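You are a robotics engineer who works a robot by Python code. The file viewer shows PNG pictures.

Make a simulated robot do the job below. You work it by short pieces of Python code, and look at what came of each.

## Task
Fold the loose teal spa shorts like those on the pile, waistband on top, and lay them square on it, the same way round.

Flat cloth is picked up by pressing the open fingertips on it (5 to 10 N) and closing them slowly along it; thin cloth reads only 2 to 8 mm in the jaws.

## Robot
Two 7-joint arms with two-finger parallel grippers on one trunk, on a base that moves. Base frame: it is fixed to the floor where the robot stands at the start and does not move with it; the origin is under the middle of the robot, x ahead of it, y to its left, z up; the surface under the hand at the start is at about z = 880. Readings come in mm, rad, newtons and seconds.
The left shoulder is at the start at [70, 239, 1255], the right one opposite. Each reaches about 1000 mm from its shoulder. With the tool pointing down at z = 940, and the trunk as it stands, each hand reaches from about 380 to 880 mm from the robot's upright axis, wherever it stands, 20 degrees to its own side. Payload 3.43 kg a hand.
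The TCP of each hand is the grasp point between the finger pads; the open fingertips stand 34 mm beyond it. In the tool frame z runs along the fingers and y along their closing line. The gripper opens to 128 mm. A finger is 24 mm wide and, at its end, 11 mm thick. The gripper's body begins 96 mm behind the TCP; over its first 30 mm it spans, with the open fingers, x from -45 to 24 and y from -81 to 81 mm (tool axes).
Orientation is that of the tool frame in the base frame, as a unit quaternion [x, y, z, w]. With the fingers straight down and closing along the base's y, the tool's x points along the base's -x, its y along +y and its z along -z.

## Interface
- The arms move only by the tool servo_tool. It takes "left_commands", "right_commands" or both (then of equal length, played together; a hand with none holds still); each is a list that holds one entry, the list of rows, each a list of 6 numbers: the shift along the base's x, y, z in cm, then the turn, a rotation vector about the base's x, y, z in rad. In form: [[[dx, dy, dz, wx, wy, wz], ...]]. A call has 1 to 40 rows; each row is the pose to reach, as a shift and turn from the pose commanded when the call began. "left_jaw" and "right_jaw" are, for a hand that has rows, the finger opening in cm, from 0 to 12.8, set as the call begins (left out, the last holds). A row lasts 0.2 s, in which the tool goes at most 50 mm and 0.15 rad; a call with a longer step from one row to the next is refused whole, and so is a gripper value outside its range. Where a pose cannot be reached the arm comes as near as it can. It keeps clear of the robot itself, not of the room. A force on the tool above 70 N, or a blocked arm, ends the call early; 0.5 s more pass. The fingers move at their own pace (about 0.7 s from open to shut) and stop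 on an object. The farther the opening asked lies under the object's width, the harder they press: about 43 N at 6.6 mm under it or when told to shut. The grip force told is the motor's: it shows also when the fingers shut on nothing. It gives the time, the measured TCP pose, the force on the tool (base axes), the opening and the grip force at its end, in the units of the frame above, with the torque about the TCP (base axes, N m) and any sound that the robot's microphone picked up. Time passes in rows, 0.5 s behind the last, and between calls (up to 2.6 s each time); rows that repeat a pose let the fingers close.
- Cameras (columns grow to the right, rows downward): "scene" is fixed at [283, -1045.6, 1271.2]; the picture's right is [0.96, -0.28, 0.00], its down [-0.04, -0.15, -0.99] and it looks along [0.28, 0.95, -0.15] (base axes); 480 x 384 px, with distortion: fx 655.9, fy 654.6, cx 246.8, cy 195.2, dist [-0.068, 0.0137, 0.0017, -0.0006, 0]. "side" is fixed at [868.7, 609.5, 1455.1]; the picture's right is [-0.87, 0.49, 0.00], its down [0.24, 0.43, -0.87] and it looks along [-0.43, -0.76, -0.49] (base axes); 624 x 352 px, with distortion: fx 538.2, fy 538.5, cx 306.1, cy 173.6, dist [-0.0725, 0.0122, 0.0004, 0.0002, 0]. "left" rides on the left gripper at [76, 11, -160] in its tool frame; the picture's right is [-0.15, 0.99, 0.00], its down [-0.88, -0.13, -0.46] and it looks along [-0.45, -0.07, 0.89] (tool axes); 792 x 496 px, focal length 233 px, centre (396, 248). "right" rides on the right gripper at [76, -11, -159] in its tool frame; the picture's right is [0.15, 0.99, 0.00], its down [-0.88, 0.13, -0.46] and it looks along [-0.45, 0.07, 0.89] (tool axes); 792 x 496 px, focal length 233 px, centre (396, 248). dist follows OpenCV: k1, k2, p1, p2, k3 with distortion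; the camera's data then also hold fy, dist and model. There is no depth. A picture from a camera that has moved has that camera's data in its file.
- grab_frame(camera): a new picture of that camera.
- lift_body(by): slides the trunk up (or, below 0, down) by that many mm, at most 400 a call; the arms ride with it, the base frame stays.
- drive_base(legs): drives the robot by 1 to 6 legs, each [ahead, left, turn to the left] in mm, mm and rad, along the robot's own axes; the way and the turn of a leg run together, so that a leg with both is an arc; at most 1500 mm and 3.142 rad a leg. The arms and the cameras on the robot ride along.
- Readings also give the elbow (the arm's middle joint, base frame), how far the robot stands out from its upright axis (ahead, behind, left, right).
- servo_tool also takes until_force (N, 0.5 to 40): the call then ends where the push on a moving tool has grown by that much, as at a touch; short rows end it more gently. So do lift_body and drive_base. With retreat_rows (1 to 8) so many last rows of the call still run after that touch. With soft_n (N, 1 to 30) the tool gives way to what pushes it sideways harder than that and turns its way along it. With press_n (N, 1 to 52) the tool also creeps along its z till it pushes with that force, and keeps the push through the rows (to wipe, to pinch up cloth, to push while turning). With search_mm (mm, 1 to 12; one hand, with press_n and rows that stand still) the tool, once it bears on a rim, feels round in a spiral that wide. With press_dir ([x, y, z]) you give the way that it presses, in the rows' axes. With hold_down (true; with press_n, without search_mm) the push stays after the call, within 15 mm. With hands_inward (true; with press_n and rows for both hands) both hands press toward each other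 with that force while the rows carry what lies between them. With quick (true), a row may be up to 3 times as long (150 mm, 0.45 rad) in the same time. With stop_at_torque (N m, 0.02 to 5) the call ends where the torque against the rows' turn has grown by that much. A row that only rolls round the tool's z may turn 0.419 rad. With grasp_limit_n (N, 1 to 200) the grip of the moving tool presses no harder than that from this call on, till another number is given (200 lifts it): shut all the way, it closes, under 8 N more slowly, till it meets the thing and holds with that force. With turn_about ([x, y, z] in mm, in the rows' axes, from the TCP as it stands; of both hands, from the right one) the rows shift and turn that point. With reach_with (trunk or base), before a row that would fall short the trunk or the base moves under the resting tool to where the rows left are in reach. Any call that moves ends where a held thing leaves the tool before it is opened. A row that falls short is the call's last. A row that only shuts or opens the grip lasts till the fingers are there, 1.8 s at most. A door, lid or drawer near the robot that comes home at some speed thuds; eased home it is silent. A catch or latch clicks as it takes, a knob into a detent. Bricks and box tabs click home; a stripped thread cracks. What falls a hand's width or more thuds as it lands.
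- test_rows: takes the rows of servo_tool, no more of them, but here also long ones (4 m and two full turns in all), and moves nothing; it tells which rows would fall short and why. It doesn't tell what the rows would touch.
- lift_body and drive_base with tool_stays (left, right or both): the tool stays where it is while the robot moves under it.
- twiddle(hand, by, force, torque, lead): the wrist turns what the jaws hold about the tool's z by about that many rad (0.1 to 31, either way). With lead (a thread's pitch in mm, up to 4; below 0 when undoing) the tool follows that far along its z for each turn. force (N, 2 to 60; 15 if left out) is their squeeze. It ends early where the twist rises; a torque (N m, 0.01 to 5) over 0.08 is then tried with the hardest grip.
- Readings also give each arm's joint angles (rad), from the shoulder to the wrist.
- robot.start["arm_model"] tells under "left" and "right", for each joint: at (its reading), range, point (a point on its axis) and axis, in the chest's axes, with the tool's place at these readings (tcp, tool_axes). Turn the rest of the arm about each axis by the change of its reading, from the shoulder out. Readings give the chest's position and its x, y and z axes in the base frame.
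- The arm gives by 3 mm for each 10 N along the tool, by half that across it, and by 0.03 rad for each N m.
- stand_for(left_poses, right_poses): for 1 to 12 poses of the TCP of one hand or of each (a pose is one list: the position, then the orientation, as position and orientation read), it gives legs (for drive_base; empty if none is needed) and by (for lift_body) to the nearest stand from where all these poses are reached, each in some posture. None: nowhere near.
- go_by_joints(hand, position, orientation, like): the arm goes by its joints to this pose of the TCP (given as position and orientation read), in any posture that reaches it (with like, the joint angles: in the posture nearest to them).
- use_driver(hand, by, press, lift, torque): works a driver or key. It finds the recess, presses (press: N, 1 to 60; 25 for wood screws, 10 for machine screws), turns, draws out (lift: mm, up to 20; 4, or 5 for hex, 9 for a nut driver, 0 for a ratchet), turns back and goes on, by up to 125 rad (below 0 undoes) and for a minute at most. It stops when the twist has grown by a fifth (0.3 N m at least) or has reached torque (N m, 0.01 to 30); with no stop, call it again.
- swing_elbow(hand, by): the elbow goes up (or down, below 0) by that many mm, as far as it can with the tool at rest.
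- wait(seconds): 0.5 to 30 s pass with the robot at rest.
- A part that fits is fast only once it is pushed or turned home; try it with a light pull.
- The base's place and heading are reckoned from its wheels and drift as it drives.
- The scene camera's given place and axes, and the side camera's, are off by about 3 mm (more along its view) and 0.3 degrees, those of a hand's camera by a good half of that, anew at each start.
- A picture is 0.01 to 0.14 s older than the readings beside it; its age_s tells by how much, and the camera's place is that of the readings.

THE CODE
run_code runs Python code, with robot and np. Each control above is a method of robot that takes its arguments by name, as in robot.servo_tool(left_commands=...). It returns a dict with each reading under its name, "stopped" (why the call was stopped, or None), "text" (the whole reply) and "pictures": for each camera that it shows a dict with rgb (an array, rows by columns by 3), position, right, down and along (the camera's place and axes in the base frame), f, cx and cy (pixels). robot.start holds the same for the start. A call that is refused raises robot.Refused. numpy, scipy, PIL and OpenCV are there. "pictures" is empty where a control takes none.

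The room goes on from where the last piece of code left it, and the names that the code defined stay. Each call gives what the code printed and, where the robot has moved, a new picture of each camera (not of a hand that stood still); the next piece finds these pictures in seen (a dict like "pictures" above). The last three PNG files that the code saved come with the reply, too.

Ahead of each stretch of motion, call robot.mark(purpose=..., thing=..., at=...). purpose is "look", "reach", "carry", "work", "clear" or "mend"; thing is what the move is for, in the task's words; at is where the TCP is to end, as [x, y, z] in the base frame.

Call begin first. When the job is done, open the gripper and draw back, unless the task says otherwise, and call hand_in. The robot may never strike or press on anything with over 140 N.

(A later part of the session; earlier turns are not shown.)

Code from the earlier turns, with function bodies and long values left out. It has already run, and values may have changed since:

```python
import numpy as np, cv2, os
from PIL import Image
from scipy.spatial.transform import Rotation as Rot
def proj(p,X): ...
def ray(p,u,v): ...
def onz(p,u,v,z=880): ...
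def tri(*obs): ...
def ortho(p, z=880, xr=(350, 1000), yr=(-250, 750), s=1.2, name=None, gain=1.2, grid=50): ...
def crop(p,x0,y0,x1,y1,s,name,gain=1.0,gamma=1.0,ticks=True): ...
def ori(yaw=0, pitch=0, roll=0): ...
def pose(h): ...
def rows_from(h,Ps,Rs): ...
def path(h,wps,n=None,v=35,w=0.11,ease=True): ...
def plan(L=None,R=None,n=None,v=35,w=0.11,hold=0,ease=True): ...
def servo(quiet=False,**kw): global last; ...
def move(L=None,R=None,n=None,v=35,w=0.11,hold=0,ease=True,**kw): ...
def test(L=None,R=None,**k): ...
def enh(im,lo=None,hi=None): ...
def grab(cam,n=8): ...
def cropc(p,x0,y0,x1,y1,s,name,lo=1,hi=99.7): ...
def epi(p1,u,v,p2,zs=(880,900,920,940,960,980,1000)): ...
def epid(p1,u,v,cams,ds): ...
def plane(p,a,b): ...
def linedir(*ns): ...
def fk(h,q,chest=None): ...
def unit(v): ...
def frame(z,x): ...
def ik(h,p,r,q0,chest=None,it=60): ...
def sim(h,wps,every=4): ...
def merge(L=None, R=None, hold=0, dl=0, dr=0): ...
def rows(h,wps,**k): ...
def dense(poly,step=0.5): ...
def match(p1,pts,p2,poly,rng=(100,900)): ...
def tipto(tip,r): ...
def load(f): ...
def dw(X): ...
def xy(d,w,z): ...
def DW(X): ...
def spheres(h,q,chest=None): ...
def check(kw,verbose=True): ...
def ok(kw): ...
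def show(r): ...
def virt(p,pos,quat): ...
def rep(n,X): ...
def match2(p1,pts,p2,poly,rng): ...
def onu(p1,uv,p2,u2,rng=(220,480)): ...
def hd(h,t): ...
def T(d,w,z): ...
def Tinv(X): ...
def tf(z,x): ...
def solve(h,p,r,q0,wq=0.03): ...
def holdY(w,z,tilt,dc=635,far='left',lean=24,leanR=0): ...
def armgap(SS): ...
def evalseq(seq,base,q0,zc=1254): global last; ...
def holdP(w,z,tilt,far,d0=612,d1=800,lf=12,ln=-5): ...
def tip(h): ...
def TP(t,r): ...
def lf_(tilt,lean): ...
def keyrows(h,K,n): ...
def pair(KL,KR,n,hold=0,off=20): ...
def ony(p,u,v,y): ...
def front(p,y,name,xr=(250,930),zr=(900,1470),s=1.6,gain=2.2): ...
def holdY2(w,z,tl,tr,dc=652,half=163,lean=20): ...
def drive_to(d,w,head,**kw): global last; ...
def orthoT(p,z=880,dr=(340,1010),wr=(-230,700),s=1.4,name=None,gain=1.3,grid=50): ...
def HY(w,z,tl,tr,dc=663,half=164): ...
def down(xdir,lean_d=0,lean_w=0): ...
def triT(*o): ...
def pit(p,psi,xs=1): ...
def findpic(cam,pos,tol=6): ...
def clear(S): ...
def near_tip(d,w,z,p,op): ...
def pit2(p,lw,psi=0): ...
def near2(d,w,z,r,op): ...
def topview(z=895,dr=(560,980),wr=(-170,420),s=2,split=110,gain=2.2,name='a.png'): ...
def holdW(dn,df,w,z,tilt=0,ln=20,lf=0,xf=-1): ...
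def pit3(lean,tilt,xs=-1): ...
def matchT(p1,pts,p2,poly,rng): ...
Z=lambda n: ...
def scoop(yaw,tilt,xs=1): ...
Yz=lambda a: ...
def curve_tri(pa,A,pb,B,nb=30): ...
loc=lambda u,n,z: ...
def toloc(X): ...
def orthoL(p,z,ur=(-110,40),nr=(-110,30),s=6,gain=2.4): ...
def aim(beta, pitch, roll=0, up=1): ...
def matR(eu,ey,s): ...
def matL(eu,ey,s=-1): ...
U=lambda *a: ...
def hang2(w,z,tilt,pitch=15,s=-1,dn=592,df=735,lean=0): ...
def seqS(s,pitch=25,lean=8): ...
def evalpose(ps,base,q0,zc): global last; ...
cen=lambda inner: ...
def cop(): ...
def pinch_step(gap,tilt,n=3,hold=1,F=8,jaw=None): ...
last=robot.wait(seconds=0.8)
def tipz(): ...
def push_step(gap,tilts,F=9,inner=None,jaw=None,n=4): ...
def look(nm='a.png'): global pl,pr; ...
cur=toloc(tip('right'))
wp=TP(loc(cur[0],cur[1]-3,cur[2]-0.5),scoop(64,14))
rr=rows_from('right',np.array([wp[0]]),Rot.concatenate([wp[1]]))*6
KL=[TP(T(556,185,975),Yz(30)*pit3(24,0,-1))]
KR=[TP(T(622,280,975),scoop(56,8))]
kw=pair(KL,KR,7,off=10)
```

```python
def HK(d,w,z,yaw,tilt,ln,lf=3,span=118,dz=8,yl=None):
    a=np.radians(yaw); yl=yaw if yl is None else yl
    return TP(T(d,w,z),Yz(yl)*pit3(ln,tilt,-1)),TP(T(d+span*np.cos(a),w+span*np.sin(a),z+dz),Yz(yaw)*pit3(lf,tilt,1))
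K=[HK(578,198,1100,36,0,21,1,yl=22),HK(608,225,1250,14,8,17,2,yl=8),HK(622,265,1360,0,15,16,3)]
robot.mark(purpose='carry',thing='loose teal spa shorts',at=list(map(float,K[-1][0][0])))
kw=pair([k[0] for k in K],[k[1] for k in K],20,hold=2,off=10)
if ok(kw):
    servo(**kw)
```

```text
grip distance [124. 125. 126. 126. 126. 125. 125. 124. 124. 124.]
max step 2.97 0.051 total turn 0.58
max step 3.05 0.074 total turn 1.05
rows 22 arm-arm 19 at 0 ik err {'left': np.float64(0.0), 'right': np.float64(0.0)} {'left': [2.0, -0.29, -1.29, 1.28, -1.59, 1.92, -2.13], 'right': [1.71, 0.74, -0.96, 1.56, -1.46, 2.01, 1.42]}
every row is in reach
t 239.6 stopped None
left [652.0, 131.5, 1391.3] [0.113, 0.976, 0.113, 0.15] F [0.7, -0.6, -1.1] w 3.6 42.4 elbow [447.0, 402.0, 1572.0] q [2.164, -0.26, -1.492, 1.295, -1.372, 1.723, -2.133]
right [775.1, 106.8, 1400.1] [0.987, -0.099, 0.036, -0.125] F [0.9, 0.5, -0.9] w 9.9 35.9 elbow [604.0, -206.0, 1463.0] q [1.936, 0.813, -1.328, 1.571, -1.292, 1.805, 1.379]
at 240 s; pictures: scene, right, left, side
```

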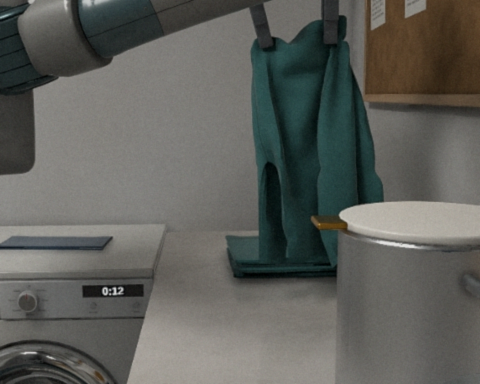

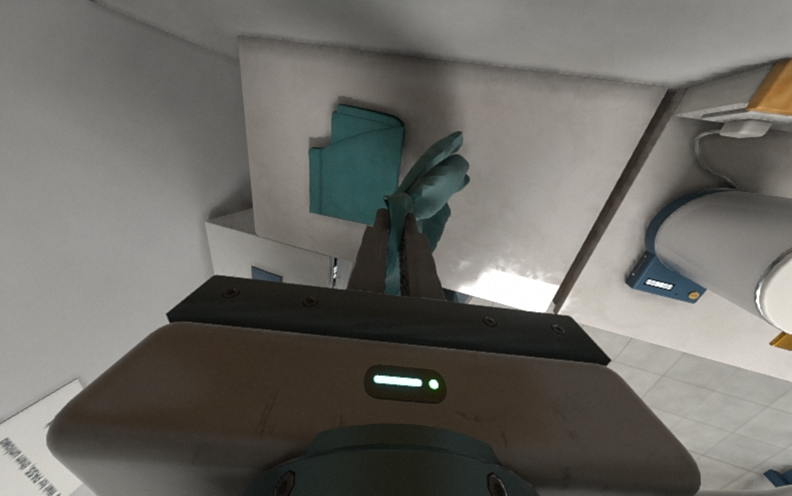

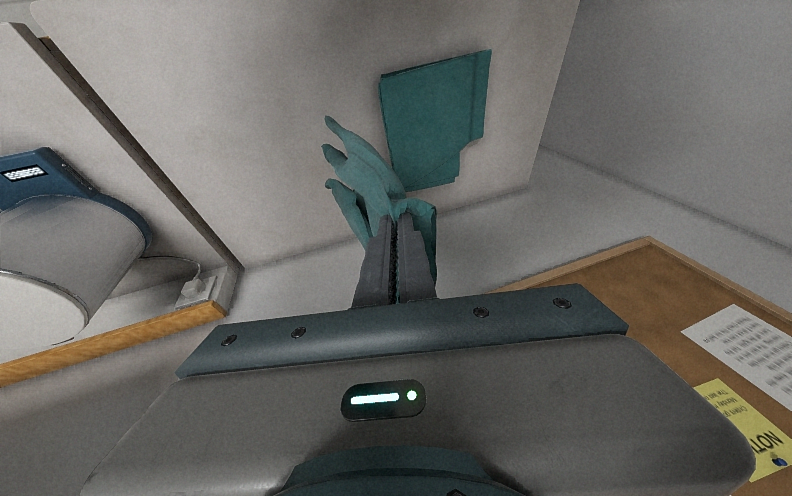

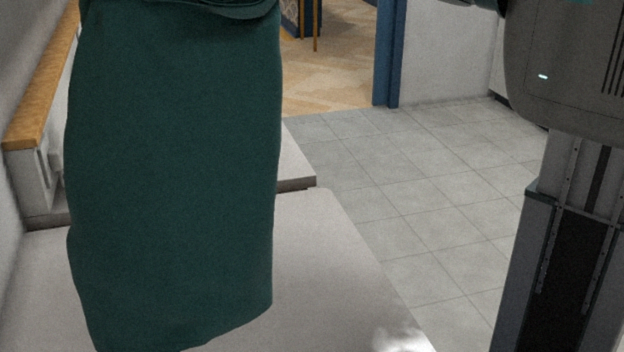

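```python
pl=grab('left',12);pr=grab('right',12);pc=grab('scene',12);ps=grab('side',12)
crop(pc,220,0,400,290,4.5,'a.png',gain=2.0)
a=crop(pl,300,100,460,280,5,None,gain=1.8);b=crop(pr,340,110,500,290,5,None,gain=1.9)
Image.fromarray(np.hstack([a,b])).save('b.png')
crop(ps,30,0,320,352,3,'c.png',gain=2.6);
```

```text
at 244 s; pictures: a.png, b.png, c.png
```

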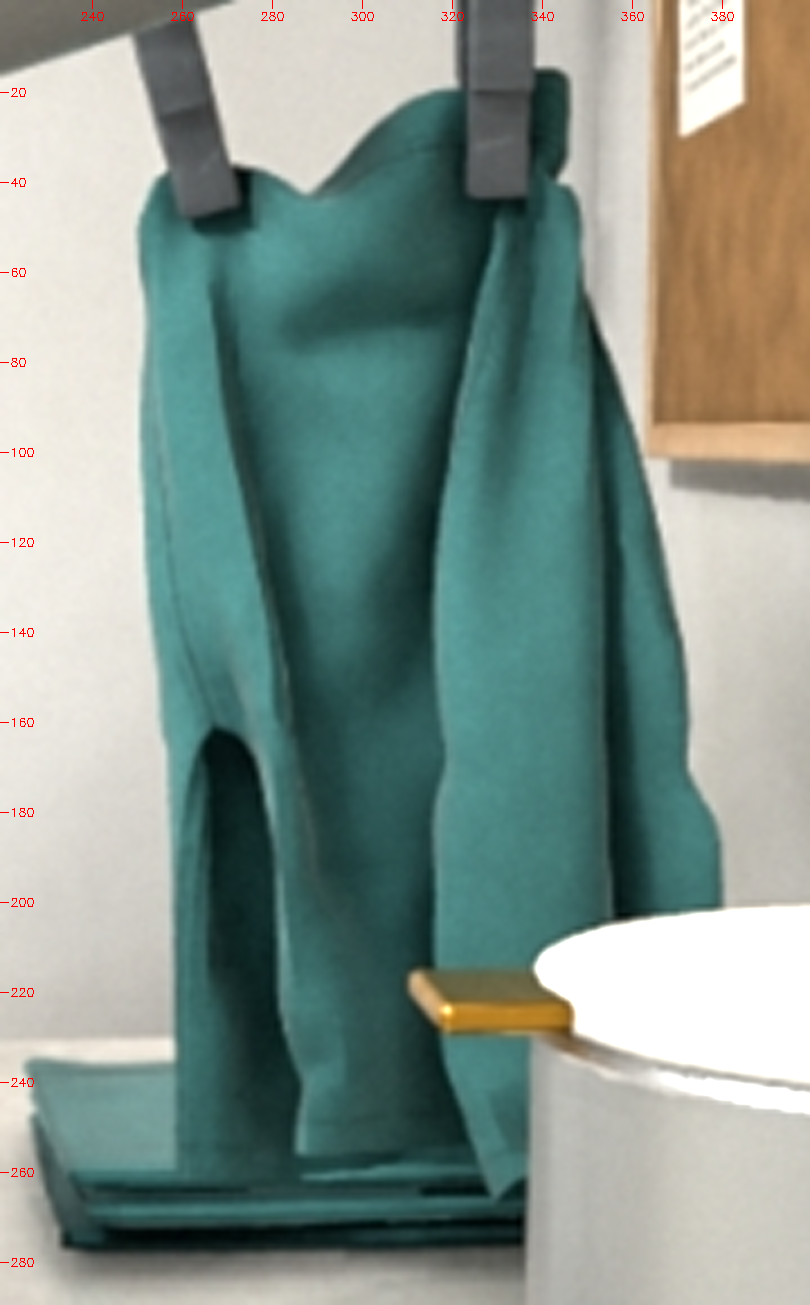

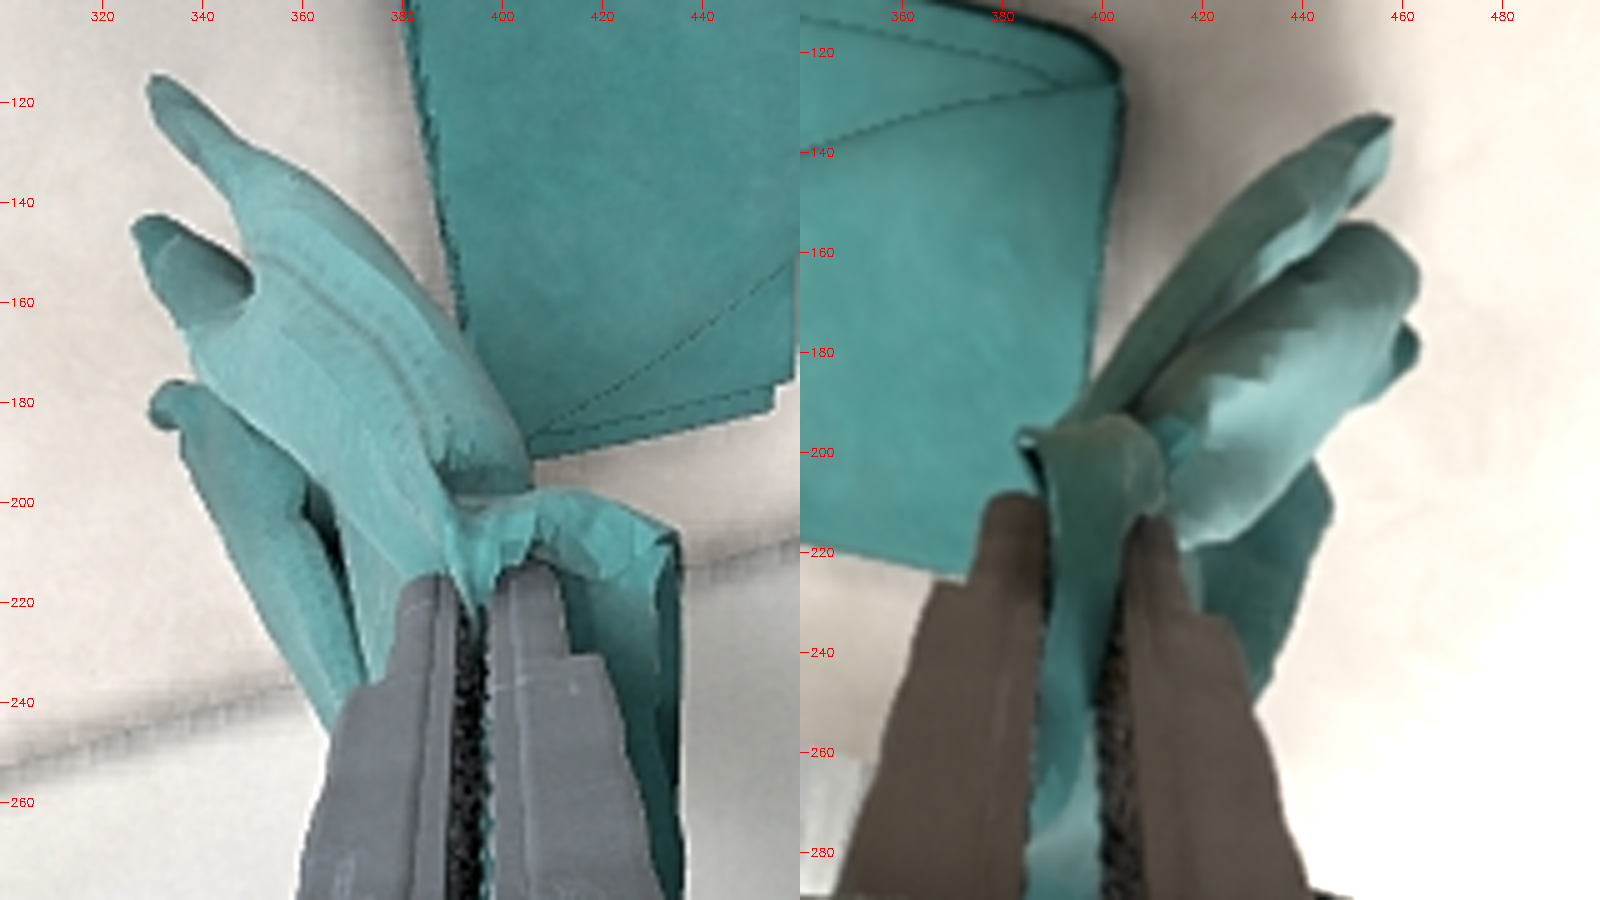

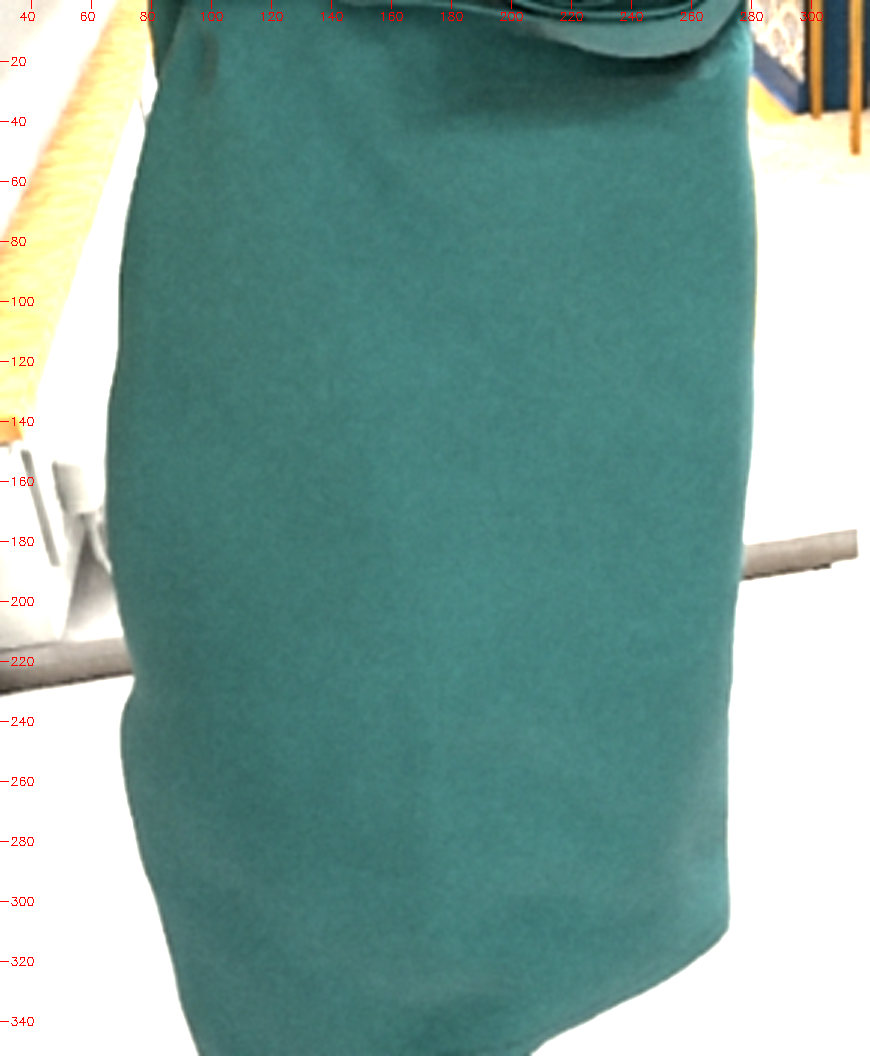

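```python
print('tips',Tinv(tip('left')).round(),Tinv(tip('right')).round())
print('pile check', triT((pl,380.5,75),(pr,401,226)) )
for nm,o in [('B inner hem',[(pl,330,116),(pc,259.5,260),(ps,272,308)]),('B inner hem LS',[(pl,330,116),(ps,272,308)]),('A inner hem',[(pl,327,145),(pc,286,256)]),('flap corner',[(pl,330,182),(pc,330,265)]),('flap corner R',[(pl,330,182),(pr,463,179)]),('crotch',[(pl,350,157),(pc,267,161)])]:
    print(nm,triT(*o))
print('flap edge'); curve_tri(pl,[(332,184),(338,195),(344,208),(352,222),(360,236),(366,247)],pc,[(330,265),(322,245),(317,230),(316,200),(317,170),(316,140),(320,100),(326,65),(330,47)]);
print('flap edge R'); curve_tri(pr,[(463,179),(452,190),(443,200),(432,210),(424,217)],pc,[(330,265),(322,245),(317,230),(316,200),(317,170),(316,140),(320,100),(326,65),(330,47)]);
print('crease R'); curve_tri(pr,[(450,155),(440,161),(430,168),(420,178),(410,189)],pc,[(355,250),(355,200),(354,150),(351,100),(348,60),(346,42)]);
print('B far edge'); curve_tri(pr,[(457,134),(456,143),(447,153),(435,160),(420,175)],pc,[(380,250),(379,200),(378,180),(372,168),(372,150),(366,115),(358,85),(350,63)]);
```

```text
tips [ 623.  265. 1360.] [ 741.  265. 1367.]
pile check (array([570.7, 366. , 873.3]), [18.2, 18.2])
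B inner hem (array([612.1, 246.2, 954.9]), [2.4, 3.1, 1.7])
B inner hem LS (array([610.7, 245. , 951.6]), [0.0, 0.0])
A inner hem (array([660.9, 220.3, 969.3]), [1.3, 1.3])
flap corner (array([744.7, 198.9, 956.9]), [2.8, 2.8])
flap corner R (array([752.2, 200.1, 946.8]), [2.2, 2.2])
crotch (array([ 630.9,  253.2, 1146.9]), [1.6, 1.6])
flap edge
(332, 184) [ 670.  212. 1141.] 25.1 [292. 166.]
(338, 195) [ 688.  216. 1150.] 15.6 [301. 161.]
(344, 208) [ 709.  219. 1161.] 4.5 [312. 155.]
(352, 222) [ 718.  225. 1195.] 0.2 [317. 136.]
(360, 236) [ 722.  231. 1233.] 0.3 [318. 115.]
(366, 247) [ 725.  235. 1258.] 0.1 [320. 102.]
flap edge R
(463, 179) [ 789.  218. 1352.] 27.0 [357.  50.]
(452, 190) [ 749.  223. 1145.] 16.3 [333. 163.]
(443, 200) [ 730.  234. 1148.] 5.2 [322. 161.]
(432, 210) [ 723.  246. 1204.] 0.1 [317. 130.]
(424, 217) [ 732.  249. 1288.] 0.1 [322.  85.]
crease R
(450, 155) [ 803.  240. 1141.] 4.5 [359. 164.]
(440, 161) [ 793.  250. 1196.] 0.1 [353. 135.]
(430, 168) [ 787.  254. 1276.] 0.0 [350.  92.]
(420, 178) [ 781.  256. 1338.] 0.1 [348.  59.]
(410, 189) [ 775.  258. 1370.] 1.4 [345.  42.]
B far edge
(457, 134) [ 833.  236. 1168.] 3.1 [375. 150.]
(456, 143) [ 820.  234. 1200.] 0.1 [369. 133.]
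(447, 153) [ 806.  240. 1262.] 0.1 [362.  99.]
(435, 160) [ 797.  249. 1296.] 0.1 [357.  81.]
(420, 175) [ 783.  257. 1331.] 1.5 [349.  63.]
at 244 s; pictures: none, as the robot has not moved
```

```python
q0={h:np.array(last[h+'_joint angles']) for h in('left','right')}
def ori2(lean,tilt,yaw,xs):
    # tool leans/tilts as pit3, then rolls about its own axis by yaw (counter-clockwise seen from above)
    return pit3(lean,tilt,xs)*Rot.from_euler('z',-yaw,degrees=True)
for (ln,tl,yl),(lf,tr,yr) in [((16,15,0),(3,15,45)),((20,10,0),(0,20,90)),((25,5,-45),(0,25,90)),((25,0,-45),(0,28,110)),((25,15,-45),(0,20,0))]:
    print((ln,tl,yl),(lf,tr,yr))
    seq=[('hang',{'left':(T(622,265,1360),ori2(ln,tl,yl,-1)),'right':(T(732,265,1368),ori2(lf,tr,yr,1))}),
         ('over',{'left':(T(592,570,1340),ori2(ln,tl+5,yl,-1)),'right':(T(702,570,1348),ori2(lf,tr+5,yr,1))}),
         ('turn',{'left':(T(592,390,1150),ori2(ln,tl,yl,-1)),'right':(T(702,390,1158),ori2(lf,tr,yr,1))})]
    evalseq(seq,(59,199,18.56),q0,1342)
```

```text
(16, 15, 0) (3, 15, 45)
hang: l q[2.2, -0.3, -1.5, 1.3, -1.4, 1.7, -2.1] e0/0.00 board336 | r q[1.9, 0.8, -1.3, 1.6, -1.3, 1.8, 0.6] e0/0.00 cupboard124 | arms 46 hands 18
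over: l q[2.1, 0.3, -1.6, 1.6, -1.5, 1.7, -2.4] e0/0.00 board366 | r q[1.9, 0.2, -1.3, 1.1, -1.5, 1.6, 0.7] e0/0.00 board187 | arms 48 hands 18
turn: l q[1.8, 0.0, -1.7, 1.8, -1.7, 1.5, -1.9] e0/0.00 pile319 | r q[1.6, 0.7, -1.4, 1.8, -1.6, 1.5, 0.8] e0/0.00 board187 | arms 48 hands 18
(20, 10, 0) (0, 20, 90)
hang: l q[2.1, -0.2, -1.5, 1.4, -1.4, 1.6, -2.1] e0/0.00 board347 | r q[1.8, 0.9, -1.2, 1.6, -1.3, 1.8, -0.2] e0/0.00 cupboard115 | arms 85 hands 27
over: l q[2.1, 0.4, -1.6, 1.7, -1.5, 1.6, -2.4] e0/0.00 lwall354 | r q[1.8, 0.3, -1.2, 1.1, -1.5, 1.6, -0.1] e0/0.00 board175 | arms 85 hands 27
turn: l q[1.8, 0.1, -1.7, 1.9, -1.8, 1.5, -1.9] e0/0.00 pile322 | r q[1.5, 0.7, -1.3, 1.8, -1.6, 1.4, -0.0] e0/0.00 board175 | arms 85 hands 27
(25, 5, -45) (0, 25, 90)
hang: l q[2.1, -0.1, -1.4, 1.5, -1.5, 1.6, -2.8] e0/0.00 board330 | r q[1.8, 0.9, -1.1, 1.6, -1.3, 1.7, -0.2] e0/0.00 cupboard97 | arms 116 hands 46
over: l q[2.1, 0.4, -1.7, 1.9, -1.6, 1.4, -3.0] e22/0.10 lwall340 | r q[1.8, 0.3, -1.2, 1.2, -1.5, 1.5, -0.1] e0/0.00 board175 | arms 123 hands 48
turn: l q[1.9, 0.1, -1.7, 2.0, -1.8, 1.3, -2.6] e0/0.00 pile313 | r q[1.5, 0.8, -1.3, 1.8, -1.6, 1.4, -0.0] e0/0.00 cupboard169 | arms 116 hands 46
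(25, 0, -45) (0, 28, 110)
hang: l q[2.1, -0.1, -1.4, 1.5, -1.5, 1.5, -2.8] e0/0.00 board330 | r q[1.7, 0.9, -1.1, 1.7, -1.3, 1.7, -0.5] e0/0.00 cupboard89 | arms 116 hands 69
over: l q[2.0, 0.5, -1.5, 1.9, -1.6, 1.5, -3.0] e23/0.11 lwall323 | r q[1.7, 0.3, -1.2, 1.3, -1.5, 1.5, -0.4] e0/0.00 board175 | arms 136 hands 75
turn: l q[1.8, 0.2, -1.6, 2.0, -1.8, 1.3, -2.6] e0/0.00 pile316 | r q[1.5, 0.8, -1.3, 1.8, -1.6, 1.3, -0.4] e0/0.00 cupboard163 | arms 116 hands 69
(25, 15, -45) (0, 20, 0)
hang: l q[2.2, -0.2, -1.5, 1.5, -1.5, 1.6, -2.8] e0/0.00 board330 | r q[1.9, 0.9, -1.3, 1.6, -1.2, 1.7, 1.4] e0/0.00 cupboard105 | arms 96 hands 49
over: l q[2.3, 0.3, -1.9, 1.9, -1.6, 1.4, -3.0] e17/0.09 board375 | r q[1.8, 0.3, -1.4, 1.1, -1.4, 1.5, 1.5] e0/0.00 board153 | arms 109 hands 67
turn: l q[2.0, 0.0, -1.9, 1.9, -1.7, 1.3, -2.5] e0/0.00 pile304 | r q[1.6, 0.7, -1.5, 1.8, -1.5, 1.4, 1.6] e0/0.00 board153 | arms 96 hands 49
at 244 s; pictures: none, as the robot has not moved
```

```python
KL=[TP(T(612,320,1365),ori2(23,8,-38,-1))]; KR=[TP(T(720,320,1373),ori2(0,22,90,1))]
robot.mark(purpose='work',thing='loose teal spa shorts (open the turned-back side flap)',at=list(map(float,KR[0][0])))
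kw=pair(KL,KR,14,hold=3,off=10)
if ok(kw):
    servo(**kw)
    pl=grab('left',8);pr=grab('right',8);pc=grab('scene',8);ps=grab('side',8)
    crop(pc,200,0,400,290,4,'a.png',gain=2.0)
    a=crop(pl,280,90,480,300,4,None,gain=1.8);b=crop(pr,300,90,500,300,4,None,gain=1.9)
    Image.fromarray(np.hstack([a,b])).save('b.png')
```

```text
grip distance [123. 123. 122. 121. 120. 119. 118.]
max step 0.52 0.055 total turn 0.65
max step 0.46 0.134 total turn 1.57
rows 17 arm-arm 19 at 7 ik err {'left': np.float64(0.0), 'right': np.float64(0.0)} {'left': [2.09, -0.03, -1.43, 1.57, -1.47, 1.62, -2.72], 'right': [1.82, 0.74, -1.17, 1.56, -1.31, 1.76, -0.12]}
every row is in reach
t 247.6 stopped None
left [649.2, 192.2, 1396.4] [0.422, 0.882, 0.112, 0.177] F [2.1, -1.2, -2.1] w 3.6 43.1 elbow [448.0, 501.0, 1561.0] q [2.1, -0.037, -1.424, 1.569, -1.464, 1.628, -2.714]
right [766.0, 160.2, 1404.9] [0.761, 0.62, 0.148, -0.124] F [0.0, 0.4, -0.6] w 10.2 36.8 elbow [622.0, -181.0, 1438.0] q [1.826, 0.754, -1.162, 1.576, -1.299, 1.758, -0.105]
at 250 s; pictures: scene, right, left, side, a.png, b.png
```

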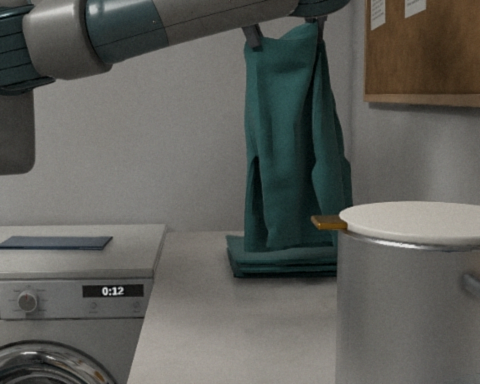

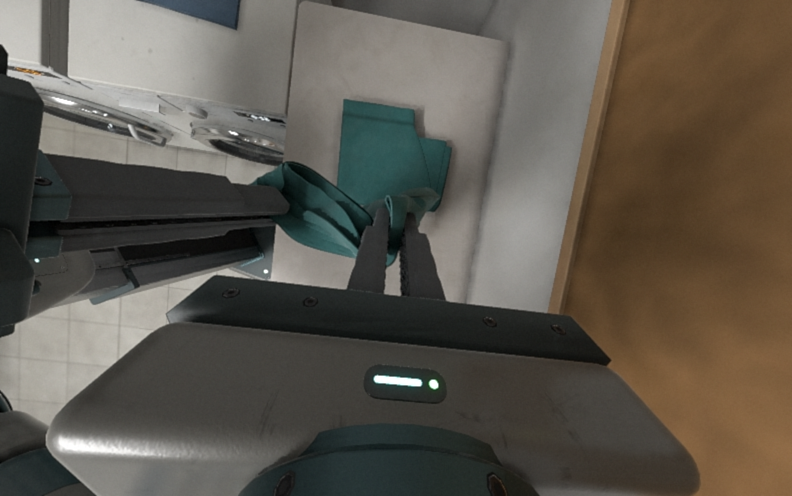

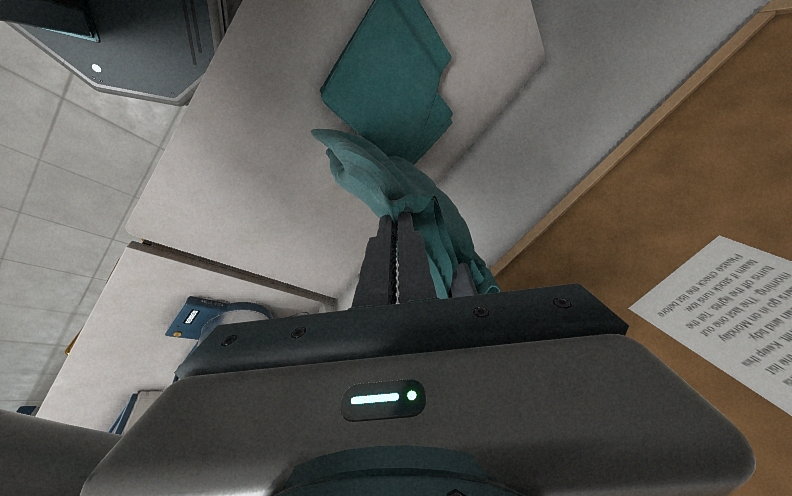

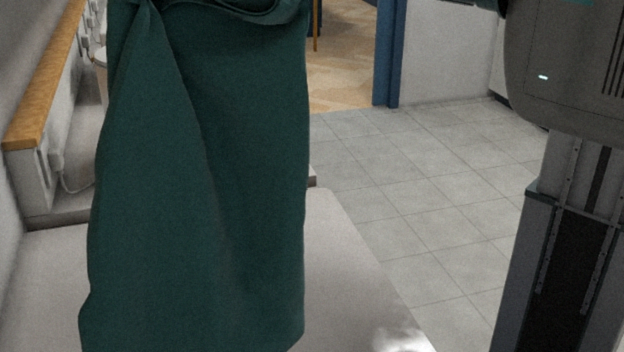

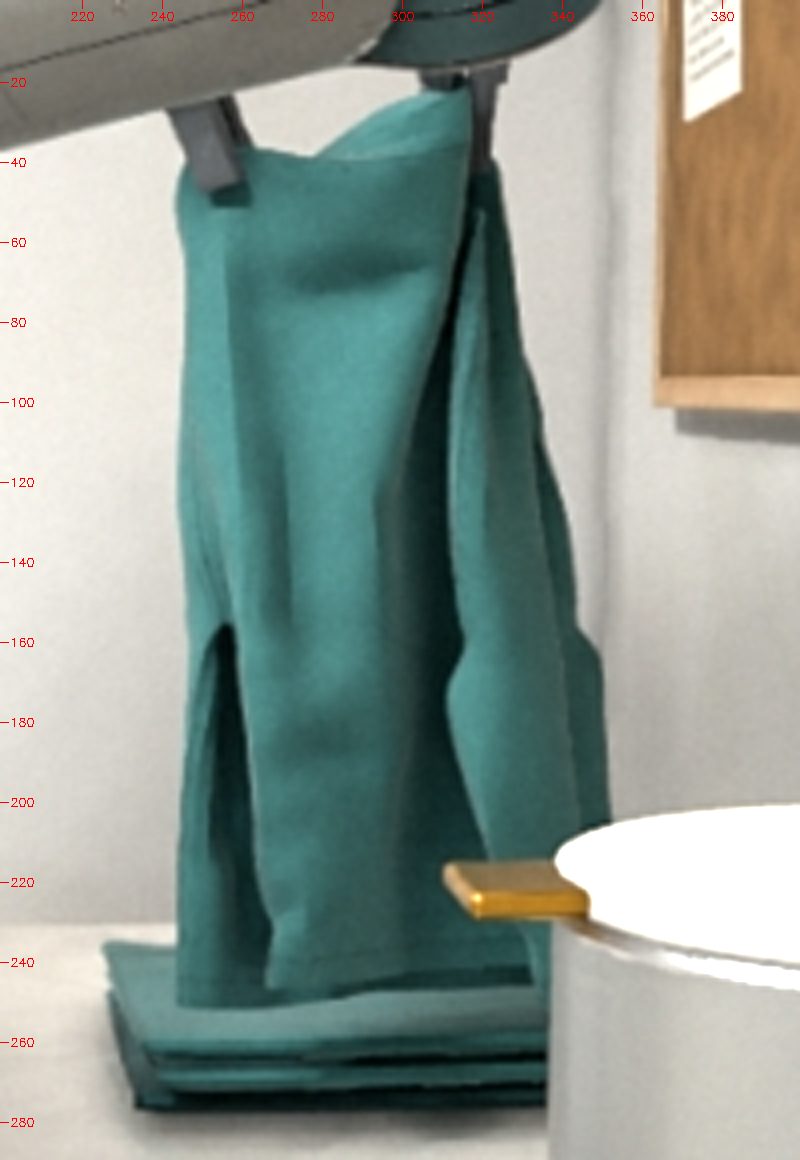

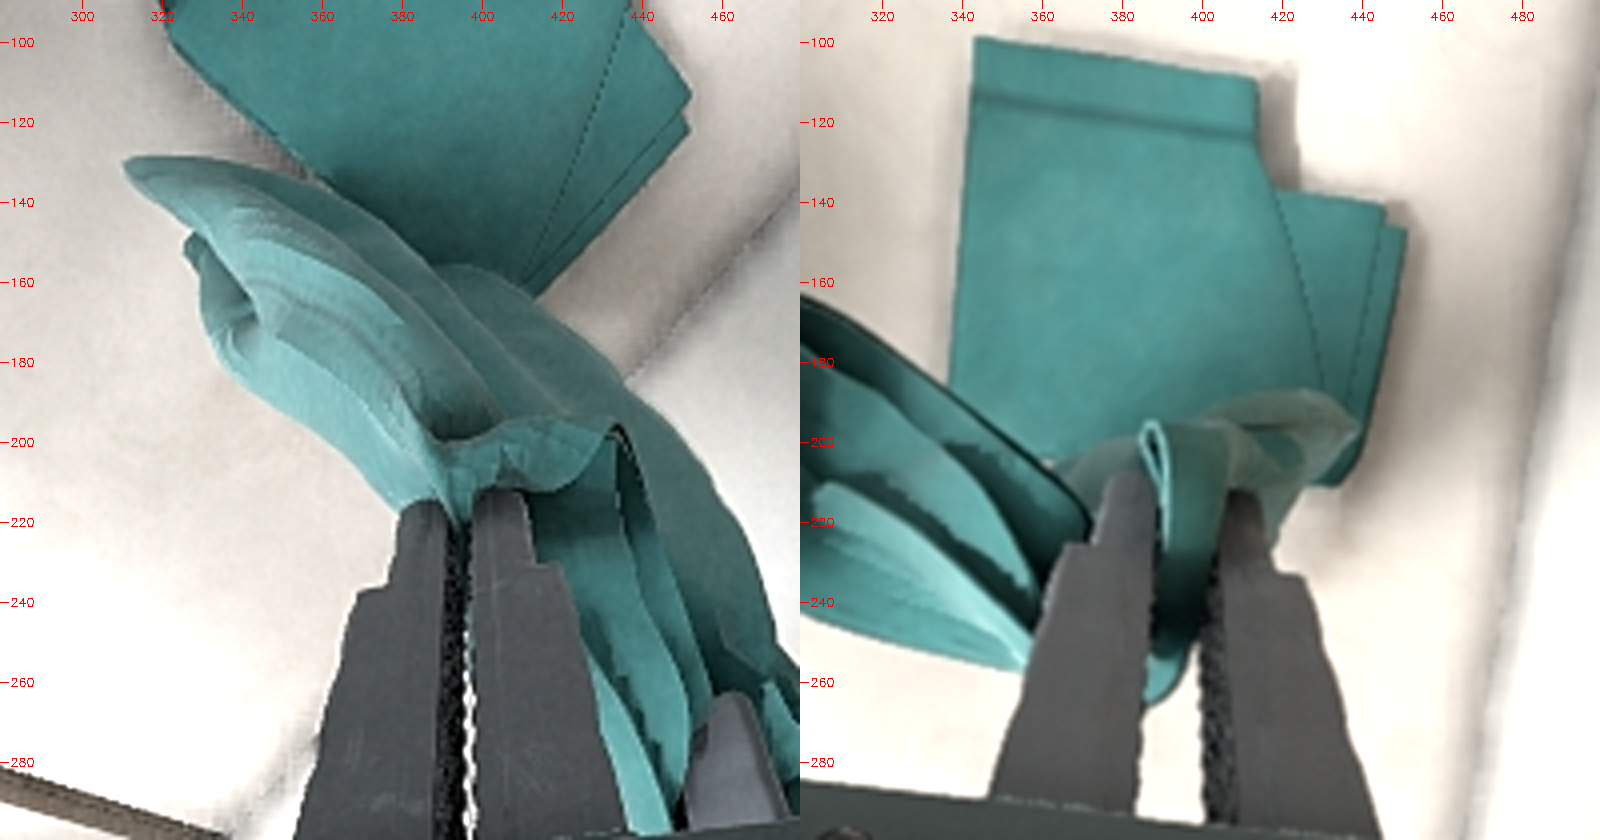

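```python
def HK2(d,w,z,yaw,tl,tr,ln,lf=0,span=118,dz=8,yl=None,yr=None,sy=0):
    a=np.radians(yaw); yl=yaw if yl is None else yl; yr=yaw if yr is None else yr
    return (TP(T(d,w,z),Yz(yl)*pit3(ln,tl,-1)),TP(T(d+span*np.cos(a)-sy*np.sin(a),w+span*np.sin(a)+sy*np.cos(a),z+dz),Yz(yr)*pit3(lf,tr,1)))
K=[(TP(T(604,200,1345),Yz(5)*ori2(21,0,-15,-1)),TP(T(718,215,1353),Yz(8)*ori2(0,8,40,1))),
   HK2(608,75,1272,18,-8,-4,20),
   HK2(640,-15,1165,26,-10,-6,24),
   HK2(590,62,1040,30,-4,-3,32,span=122,dz=2,sy=4),
   HK2(510,165,902,30,0,0,52,span=134,dz=-9,sy=12)]
kw=pair([k[0] for k in K],[k[1] for k in K],32,hold=0,off=10)
ok(kw)
for k in K: print(Tinv(k[0][0]).round(),Tinv(k[1][0]).round())
```

```text
grip distance [118. 121. 122. 124. 125. 126. 126. 127. 128. 128. 129. 132. 136. 140.
 146. 151.]
max step 3.1 0.096 total turn 1.27
max step 3.3 0.119 total turn 1.1
('left', 'table') min 51 at row 31 end 51
('right', 'cupboard') min 25 at row 16 end 185
rows 32 arm-arm -38 at 21 ik err {'left': np.float64(226.3), 'right': np.float64(0.0)} {'left': [0.95, -0.4, -2.03, 1.66, -2.86, 2.01, -1.01], 'right': [1.26, 0.83, -1.67, 1.99, -1.9, 1.36, 1.2]}
left hand would fall short: row 11, 12, 13, 14, 15, 16, 17, 18, 19, 20, 21, 22, 23, 24, 25, 26, 27, 28, 29, 30, 31, 32 (row 11: the arm would meet the robot's body; short by 6.0 mm and 0.017 rad; no clear posture reaches the last pose from here; it does with the base -71.0 mm ahead and -71.0 to the left; it does with the tool turned by [-0.175, 0.14, -0.14] rad about the base axes; with reach_with the robot looks for a place from which the rows are in reach)
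[ 592.  199. 1377.] [ 719.  210. 1387.]
[ 596.   76. 1304.] [ 719.  114. 1314.]
[ 625.  -16. 1196.] [ 744.   40. 1207.]
[ 573.   55. 1069.] [ 693.  128. 1076.]
[487. 152. 923.] [620. 242. 927.]
at 250 s; pictures: scene, side
```

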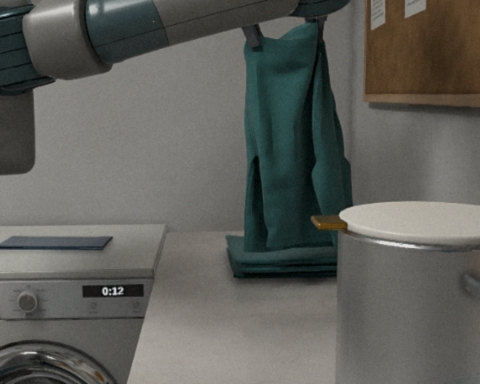

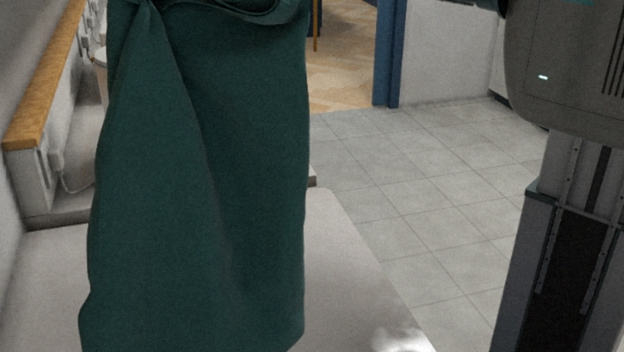

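```python
q0={h:np.array(last[h+'_joint angles']) for h in('left','right')}
def HP(d,w,z,yaw,tl,tr,ln,lf=0,span=118,dz=8,sy=0):
    a=np.radians(yaw)
    return {'left':(T(d,w,z),Yz(yaw)*pit3(ln,tl,-1)),'right':(T(d+span*np.cos(a)-sy*np.sin(a),w+span*np.sin(a)+sy*np.cos(a),z+dz),Yz(yaw)*pit3(lf,tr,1))}
q1={'left':q0['left']*[1,1,1,1,1,1,0]+[0,0,0,0,0,0,-2.1],'right':q0['right']*[1,1,1,1,1,1,0]+[0,0,0,0,0,0,1.4]}
for hd_ in(-11.3,-20):
    print('--',hd_)
    seq=[('swing',HP(560,20,1360,-25,5,15,20)),('touch',HP(560,-85,1275,-12,-12,0,22)),('mid',HP(570,70,1100,-5,-5,0,28)),('end',HP(580,250,902,0,0,0,52,span=134,dz=-9,sy=12)),
         ('pinch',{'left':(T(590,290,886),pit3(14,0,-1)),'right':(T(715,285,886),pit3(0,-12,1))}),
         ('hang',HP(585,260,1360,0,10,15,18,span=130))]
    evalseq(seq,(59,199,hd_),q1,1342)
```

```text
-- -11.3
swing: l q[2.1, -0.1, -1.4, 1.6, -1.4, 1.6, -1.9] e0/0.00 cupboard262 | r q[1.8, 0.7, -1.2, 1.6, -1.3, 1.9, 1.4] e0/0.00 cupboard66 | arms 93 hands 76
touch: l q[1.9, -0.2, -1.5, 1.6, -1.6, 1.4, -1.5] e0/0.00 cupboard193 | r q[1.8, 0.8, -1.3, 1.6, -1.4, 2.0, 1.1] e0/0.00 cupboard40 | arms 64 hands 80
mid: l q[1.8, 0.0, -1.8, 2.0, -2.0, 1.4, -1.1] e0/0.00 urn302 | r q[1.5, 0.5, -1.4, 1.7, -1.6, 1.7, 1.2] e0/0.00 cupboard89 | arms 107 hands 94
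end: l q[1.5, 0.0, -2.5, 2.2, -2.8, 1.7, -0.5] e0/0.00 table52 | r q[1.3, 0.0, -1.6, 1.1, -1.8, 1.4, 1.1] e0/0.00 pile88 | arms 100 hands 163
pinch: l q[1.7, 0.3, -2.3, 2.0, -2.1, 1.0, -1.2] e0/0.00 pile72 | r q[1.3, -0.2, -1.7, 0.8, -1.8, 1.5, 1.1] e0/0.00 pile58 | arms 22 hands 61
hang: l q[2.3, 0.3, -1.7, 1.9, -1.2, 1.6, -1.7] e0/0.00 board379 | r q[1.8, 0.1, -1.2, 1.1, -1.4, 1.8, 1.1] e0/0.00 board140 | arms 69 hands 79
-- -20
swing: l q[2.1, 0.1, -1.4, 1.7, -1.4, 1.7, -1.8] e0/0.00 cupboard262 | r q[1.8, 0.5, -1.2, 1.5, -1.3, 1.8, 1.3] e0/0.00 cupboard77 | arms 90 hands 76
touch: l q[1.9, -0.0, -1.5, 1.7, -1.6, 1.4, -1.4] e0/0.00 cupboard193 | r q[1.8, 0.6, -1.3, 1.4, -1.4, 1.9, 1.0] e0/0.00 cupboard50 | arms 57 hands 80
mid: l q[1.7, 0.2, -1.8, 2.2, -2.0, 1.5, -1.0] e0/0.00 urn302 | r q[1.5, 0.3, -1.4, 1.5, -1.6, 1.7, 1.1] e0/0.00 cupboard108 | arms 98 hands 94
end: l q[1.5, 0.1, -2.5, 2.3, -2.8, 1.8, -0.5] e1/0.01 table53 | r q[1.3, -0.2, -1.6, 0.9, -1.8, 1.4, 1.0] e0/0.00 pile88 | arms 71 hands 163
pinch: l q[1.7, 0.5, -2.4, 2.1, -2.2, 1.0, -1.1] e0/0.00 pile72 | r q[1.2, -0.4, -1.6, 0.7, -2.0, 1.6, 1.0] e14/0.04 pile63 | arms 4 hands 43
hang: l q[2.4, 0.5, -1.8, 2.0, -1.2, 1.6, -1.6] e0/0.00 board379 | r q[1.8, -0.2, -1.0, 0.8, -1.5, 1.9, 1.0] e0/0.00 board140 | arms 48 hands 79
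at 250 s; pictures: none, as the robot has not moved
```

```python
for hd_ in(-3,-8):
    print('--',hd_)
    seq=[('k1',HP(570,40,1320,-6,0,5,20)),('turn',HP(548,-35,1228,2,-14,-8,22)),('mid',HP(560,100,1075,2,-5,-2,30)),('end',HP(575,252,902,2,0,0,50,span=134,dz=-9,sy=12)),
         ('flap',{'left':(T(500,330,1000),pit3(20,0,-1)),'right':(T(700,160,890),ori2(0,0,90,1))}),
         ('pinch',{'left':(T(585,290,886),pit3(16,0,-1)),'right':(T(715,280,886),pit3(0,-12,1))}),
         ('hang',HP(585,260,1360,0,10,15,18,span=130))]
    evalseq(seq,(59,199,hd_),q1,1342)
```

```text
-- -3
k1: l q[2.1, -0.2, -1.4, 1.5, -1.4, 1.6, -1.6] e0/0.00 cupboard260 | r q[1.8, 0.7, -1.3, 1.6, -1.3, 2.0, 1.2] e0/0.00 cupboard52 | arms 69 hands 74
turn: l q[1.9, -0.3, -1.5, 1.7, -1.7, 1.4, -1.2] e0/0.00 cupboard234 | r q[1.8, 0.8, -1.4, 1.8, -1.4, 2.0, 1.1] e0/0.00 cupboard49 | arms 63 hands 80
mid: l q[1.8, -0.1, -1.8, 2.0, -2.0, 1.4, -1.0] e0/0.00 table286 | r q[1.5, 0.6, -1.5, 1.8, -1.6, 1.7, 1.3] e0/0.00 cupboard84 | arms 106 hands 99
end: l q[1.5, -0.0, -2.4, 2.1, -2.8, 1.6, -0.7] e0/0.00 table59 | r q[1.3, 0.2, -1.6, 1.3, -1.8, 1.4, 1.2] e0/0.00 pile86 | arms 127 hands 159
flap: l q[1.8, 0.3, -2.2, 2.4, -2.2, 1.2, -1.1] e0/0.00 pile206 | r q[1.3, 0.5, -1.7, 1.5, -1.8, 1.3, -0.3] e0/0.00 urn110 | arms 177 hands 164
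pinch: l q[1.6, 0.2, -2.2, 2.0, -2.1, 1.0, -1.3] e0/0.00 pile71 | r q[1.3, 0.1, -1.7, 1.1, -1.8, 1.6, 1.2] e0/0.00 pile58 | arms 56 hands 74
hang: l q[2.2, 0.2, -1.6, 1.8, -1.3, 1.6, -1.8] e0/0.00 board379 | r q[1.8, 0.3, -1.2, 1.3, -1.4, 1.8, 1.2] e0/0.00 board140 | arms 82 hands 79
-- -8
k1: l q[2.1, -0.1, -1.5, 1.6, -1.4, 1.6, -1.6] e0/0.00 cupboard260 | r q[1.8, 0.6, -1.3, 1.5, -1.3, 1.9, 1.2] e0/0.00 cupboard62 | arms 65 hands 74
turn: l q[1.9, -0.2, -1.5, 1.7, -1.7, 1.4, -1.1] e0/0.00 cupboard234 | r q[1.7, 0.7, -1.4, 1.7, -1.5, 2.0, 1.1] e0/0.00 cupboard57 | arms 59 hands 80
mid: l q[1.8, -0.0, -1.8, 2.1, -2.0, 1.4, -0.9] e0/0.00 table286 | r q[1.5, 0.5, -1.5, 1.7, -1.6, 1.7, 1.2] e0/0.00 cupboard100 | arms 105 hands 99
end: l q[1.5, 0.0, -2.4, 2.2, -2.8, 1.7, -0.6] e0/0.00 table59 | r q[1.3, 0.1, -1.6, 1.2, -1.8, 1.4, 1.1] e0/0.00 pile86 | arms 111 hands 159
flap: l q[1.8, 0.4, -2.2, 2.5, -2.2, 1.2, -1.0] e2/0.00 pile205 | r q[1.3, 0.4, -1.7, 1.5, -1.8, 1.3, -0.4] e0/0.00 urn121 | arms 176 hands 163
pinch: l q[1.6, 0.3, -2.2, 2.0, -2.2, 1.0, -1.2] e0/0.00 pile71 | r q[1.3, -0.1, -1.7, 1.0, -1.9, 1.6, 1.1] e0/0.00 pile58 | arms 45 hands 74
hang: l q[2.3, 0.3, -1.6, 1.8, -1.2, 1.7, -1.7] e0/0.00 board379 | r q[1.8, 0.2, -1.2, 1.2, -1.4, 1.8, 1.2] e0/0.00 board140 | arms 74 hands 79
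at 250 s; pictures: none, as the robot has not moved
```

```python
robot.mark(purpose='mend',thing='loose teal spa shorts (lay down again to open the side flap)',at=list(map(float,T(590,115,1396))))
drive_to(28,197,-1.5)
print(Tinv(tip('left')).round(),Tinv(tip('right')).round(),Tinv(last['right_elbow']).round())
print({k:round(v) for k,v in clear(spheres('right',np.array(last['right_joint angles']))).items() if v<250})
```

```text
leg [-30.   9.] -0.35
t 251.5 stopped None
left [584.3, -1.1, 1396.8] [0.574, 0.792, 0.079, 0.194] F [1.6, -1.4, -1.5] w 3.6 43.0 elbow [506.0, 359.0, 1562.0] q [2.1, -0.038, -1.424, 1.569, -1.463, 1.63, -2.714]
right [682.4, -71.9, 1405.4] [0.859, 0.474, 0.169, -0.095] F [-0.3, 0.7, -0.6] w 10.2 37.4 elbow [429.0, -341.0, 1438.0] q [1.826, 0.756, -1.162, 1.58, -1.299, 1.756, -0.103]
[62.4, 187.5, -0.041] [ 24. 196.   0.] [67.0, 183.2, 1341.5]
[ 587.  113. 1366.] [ 688.   75. 1374.] [ 488. -250. 1438.]
{'cupboard': 68, 'wall': 241, 'board': 221, 'tab': 239}
at 252 s; pictures: scene, right, left, side
```

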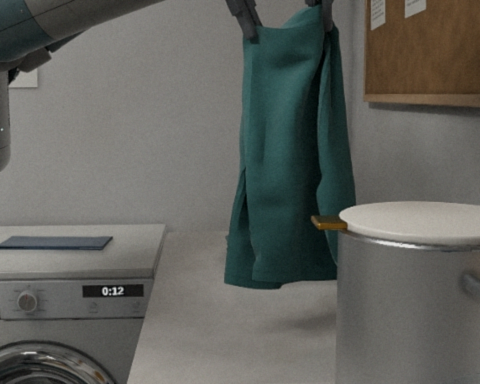

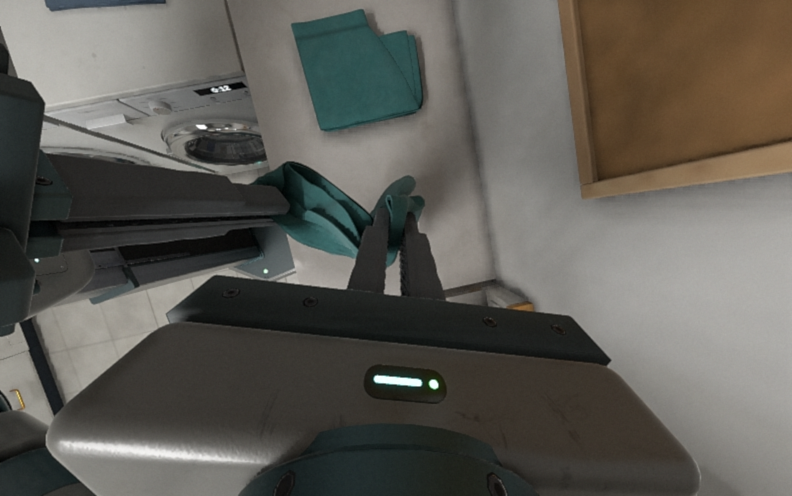

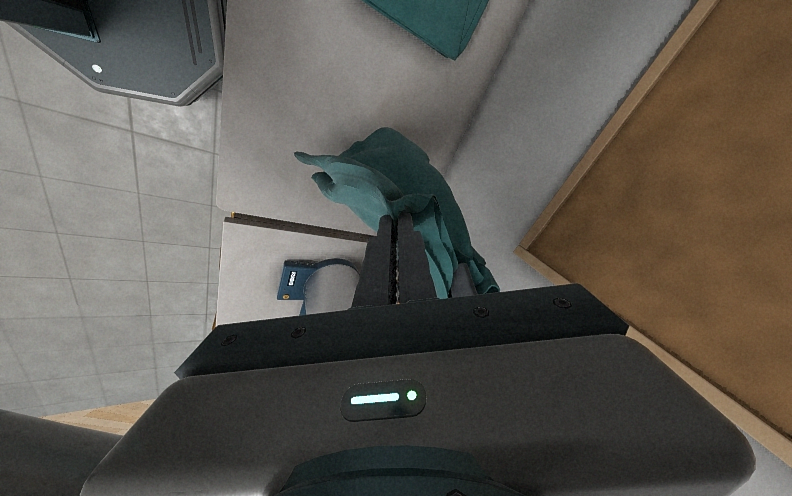

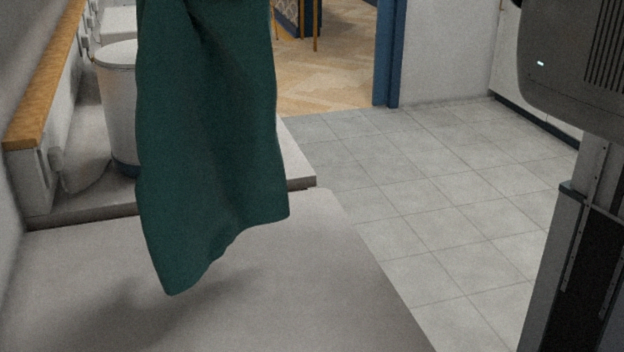

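```python
pr=grab('right',10)
orthoT(pr,z=923,dr=(500,920),wr=(300,720),s=2.2,name='a.png',gain=1.6)
K=[(TP(T(556,72,1322),Yz(-8)*ori2(21,0,-12,-1)),TP(T(668,60,1330),Yz(-6)*ori2(0,8,35,1))),
   HK2(532,-5,1215,3,-12,-6,22),
   HK2(546,112,1066,3,-5,-2,30,span=120,dz=4,sy=4),
   HK2(566,246,906,3,0,-4,46,span=126,dz=-12,sy=14)]
kw=pair([k[0] for k in K],[k[1] for k in K],28,hold=0,off=10)
ok(kw)
```

```text
grip distance [118. 120. 121. 121. 123. 125. 127. 127. 129. 131. 133. 136. 139. 143.]
max step 3.58 0.109 total turn 1.15
max step 3.7 0.114 total turn 1.23
('right', 'cupboard') min 68 at row 0 end 264
rows 28 arm-arm 26 at 4 ik err {'left': np.float64(0.0), 'right': np.float64(0.0)} {'left': [1.56, -0.04, -2.37, 2.08, -2.68, 1.47, -0.7], 'right': [1.34, 0.18, -1.67, 1.21, -1.77, 1.43, 1.17]}
every row is in reach
at 258 s; pictures: scene, side, a.png
```

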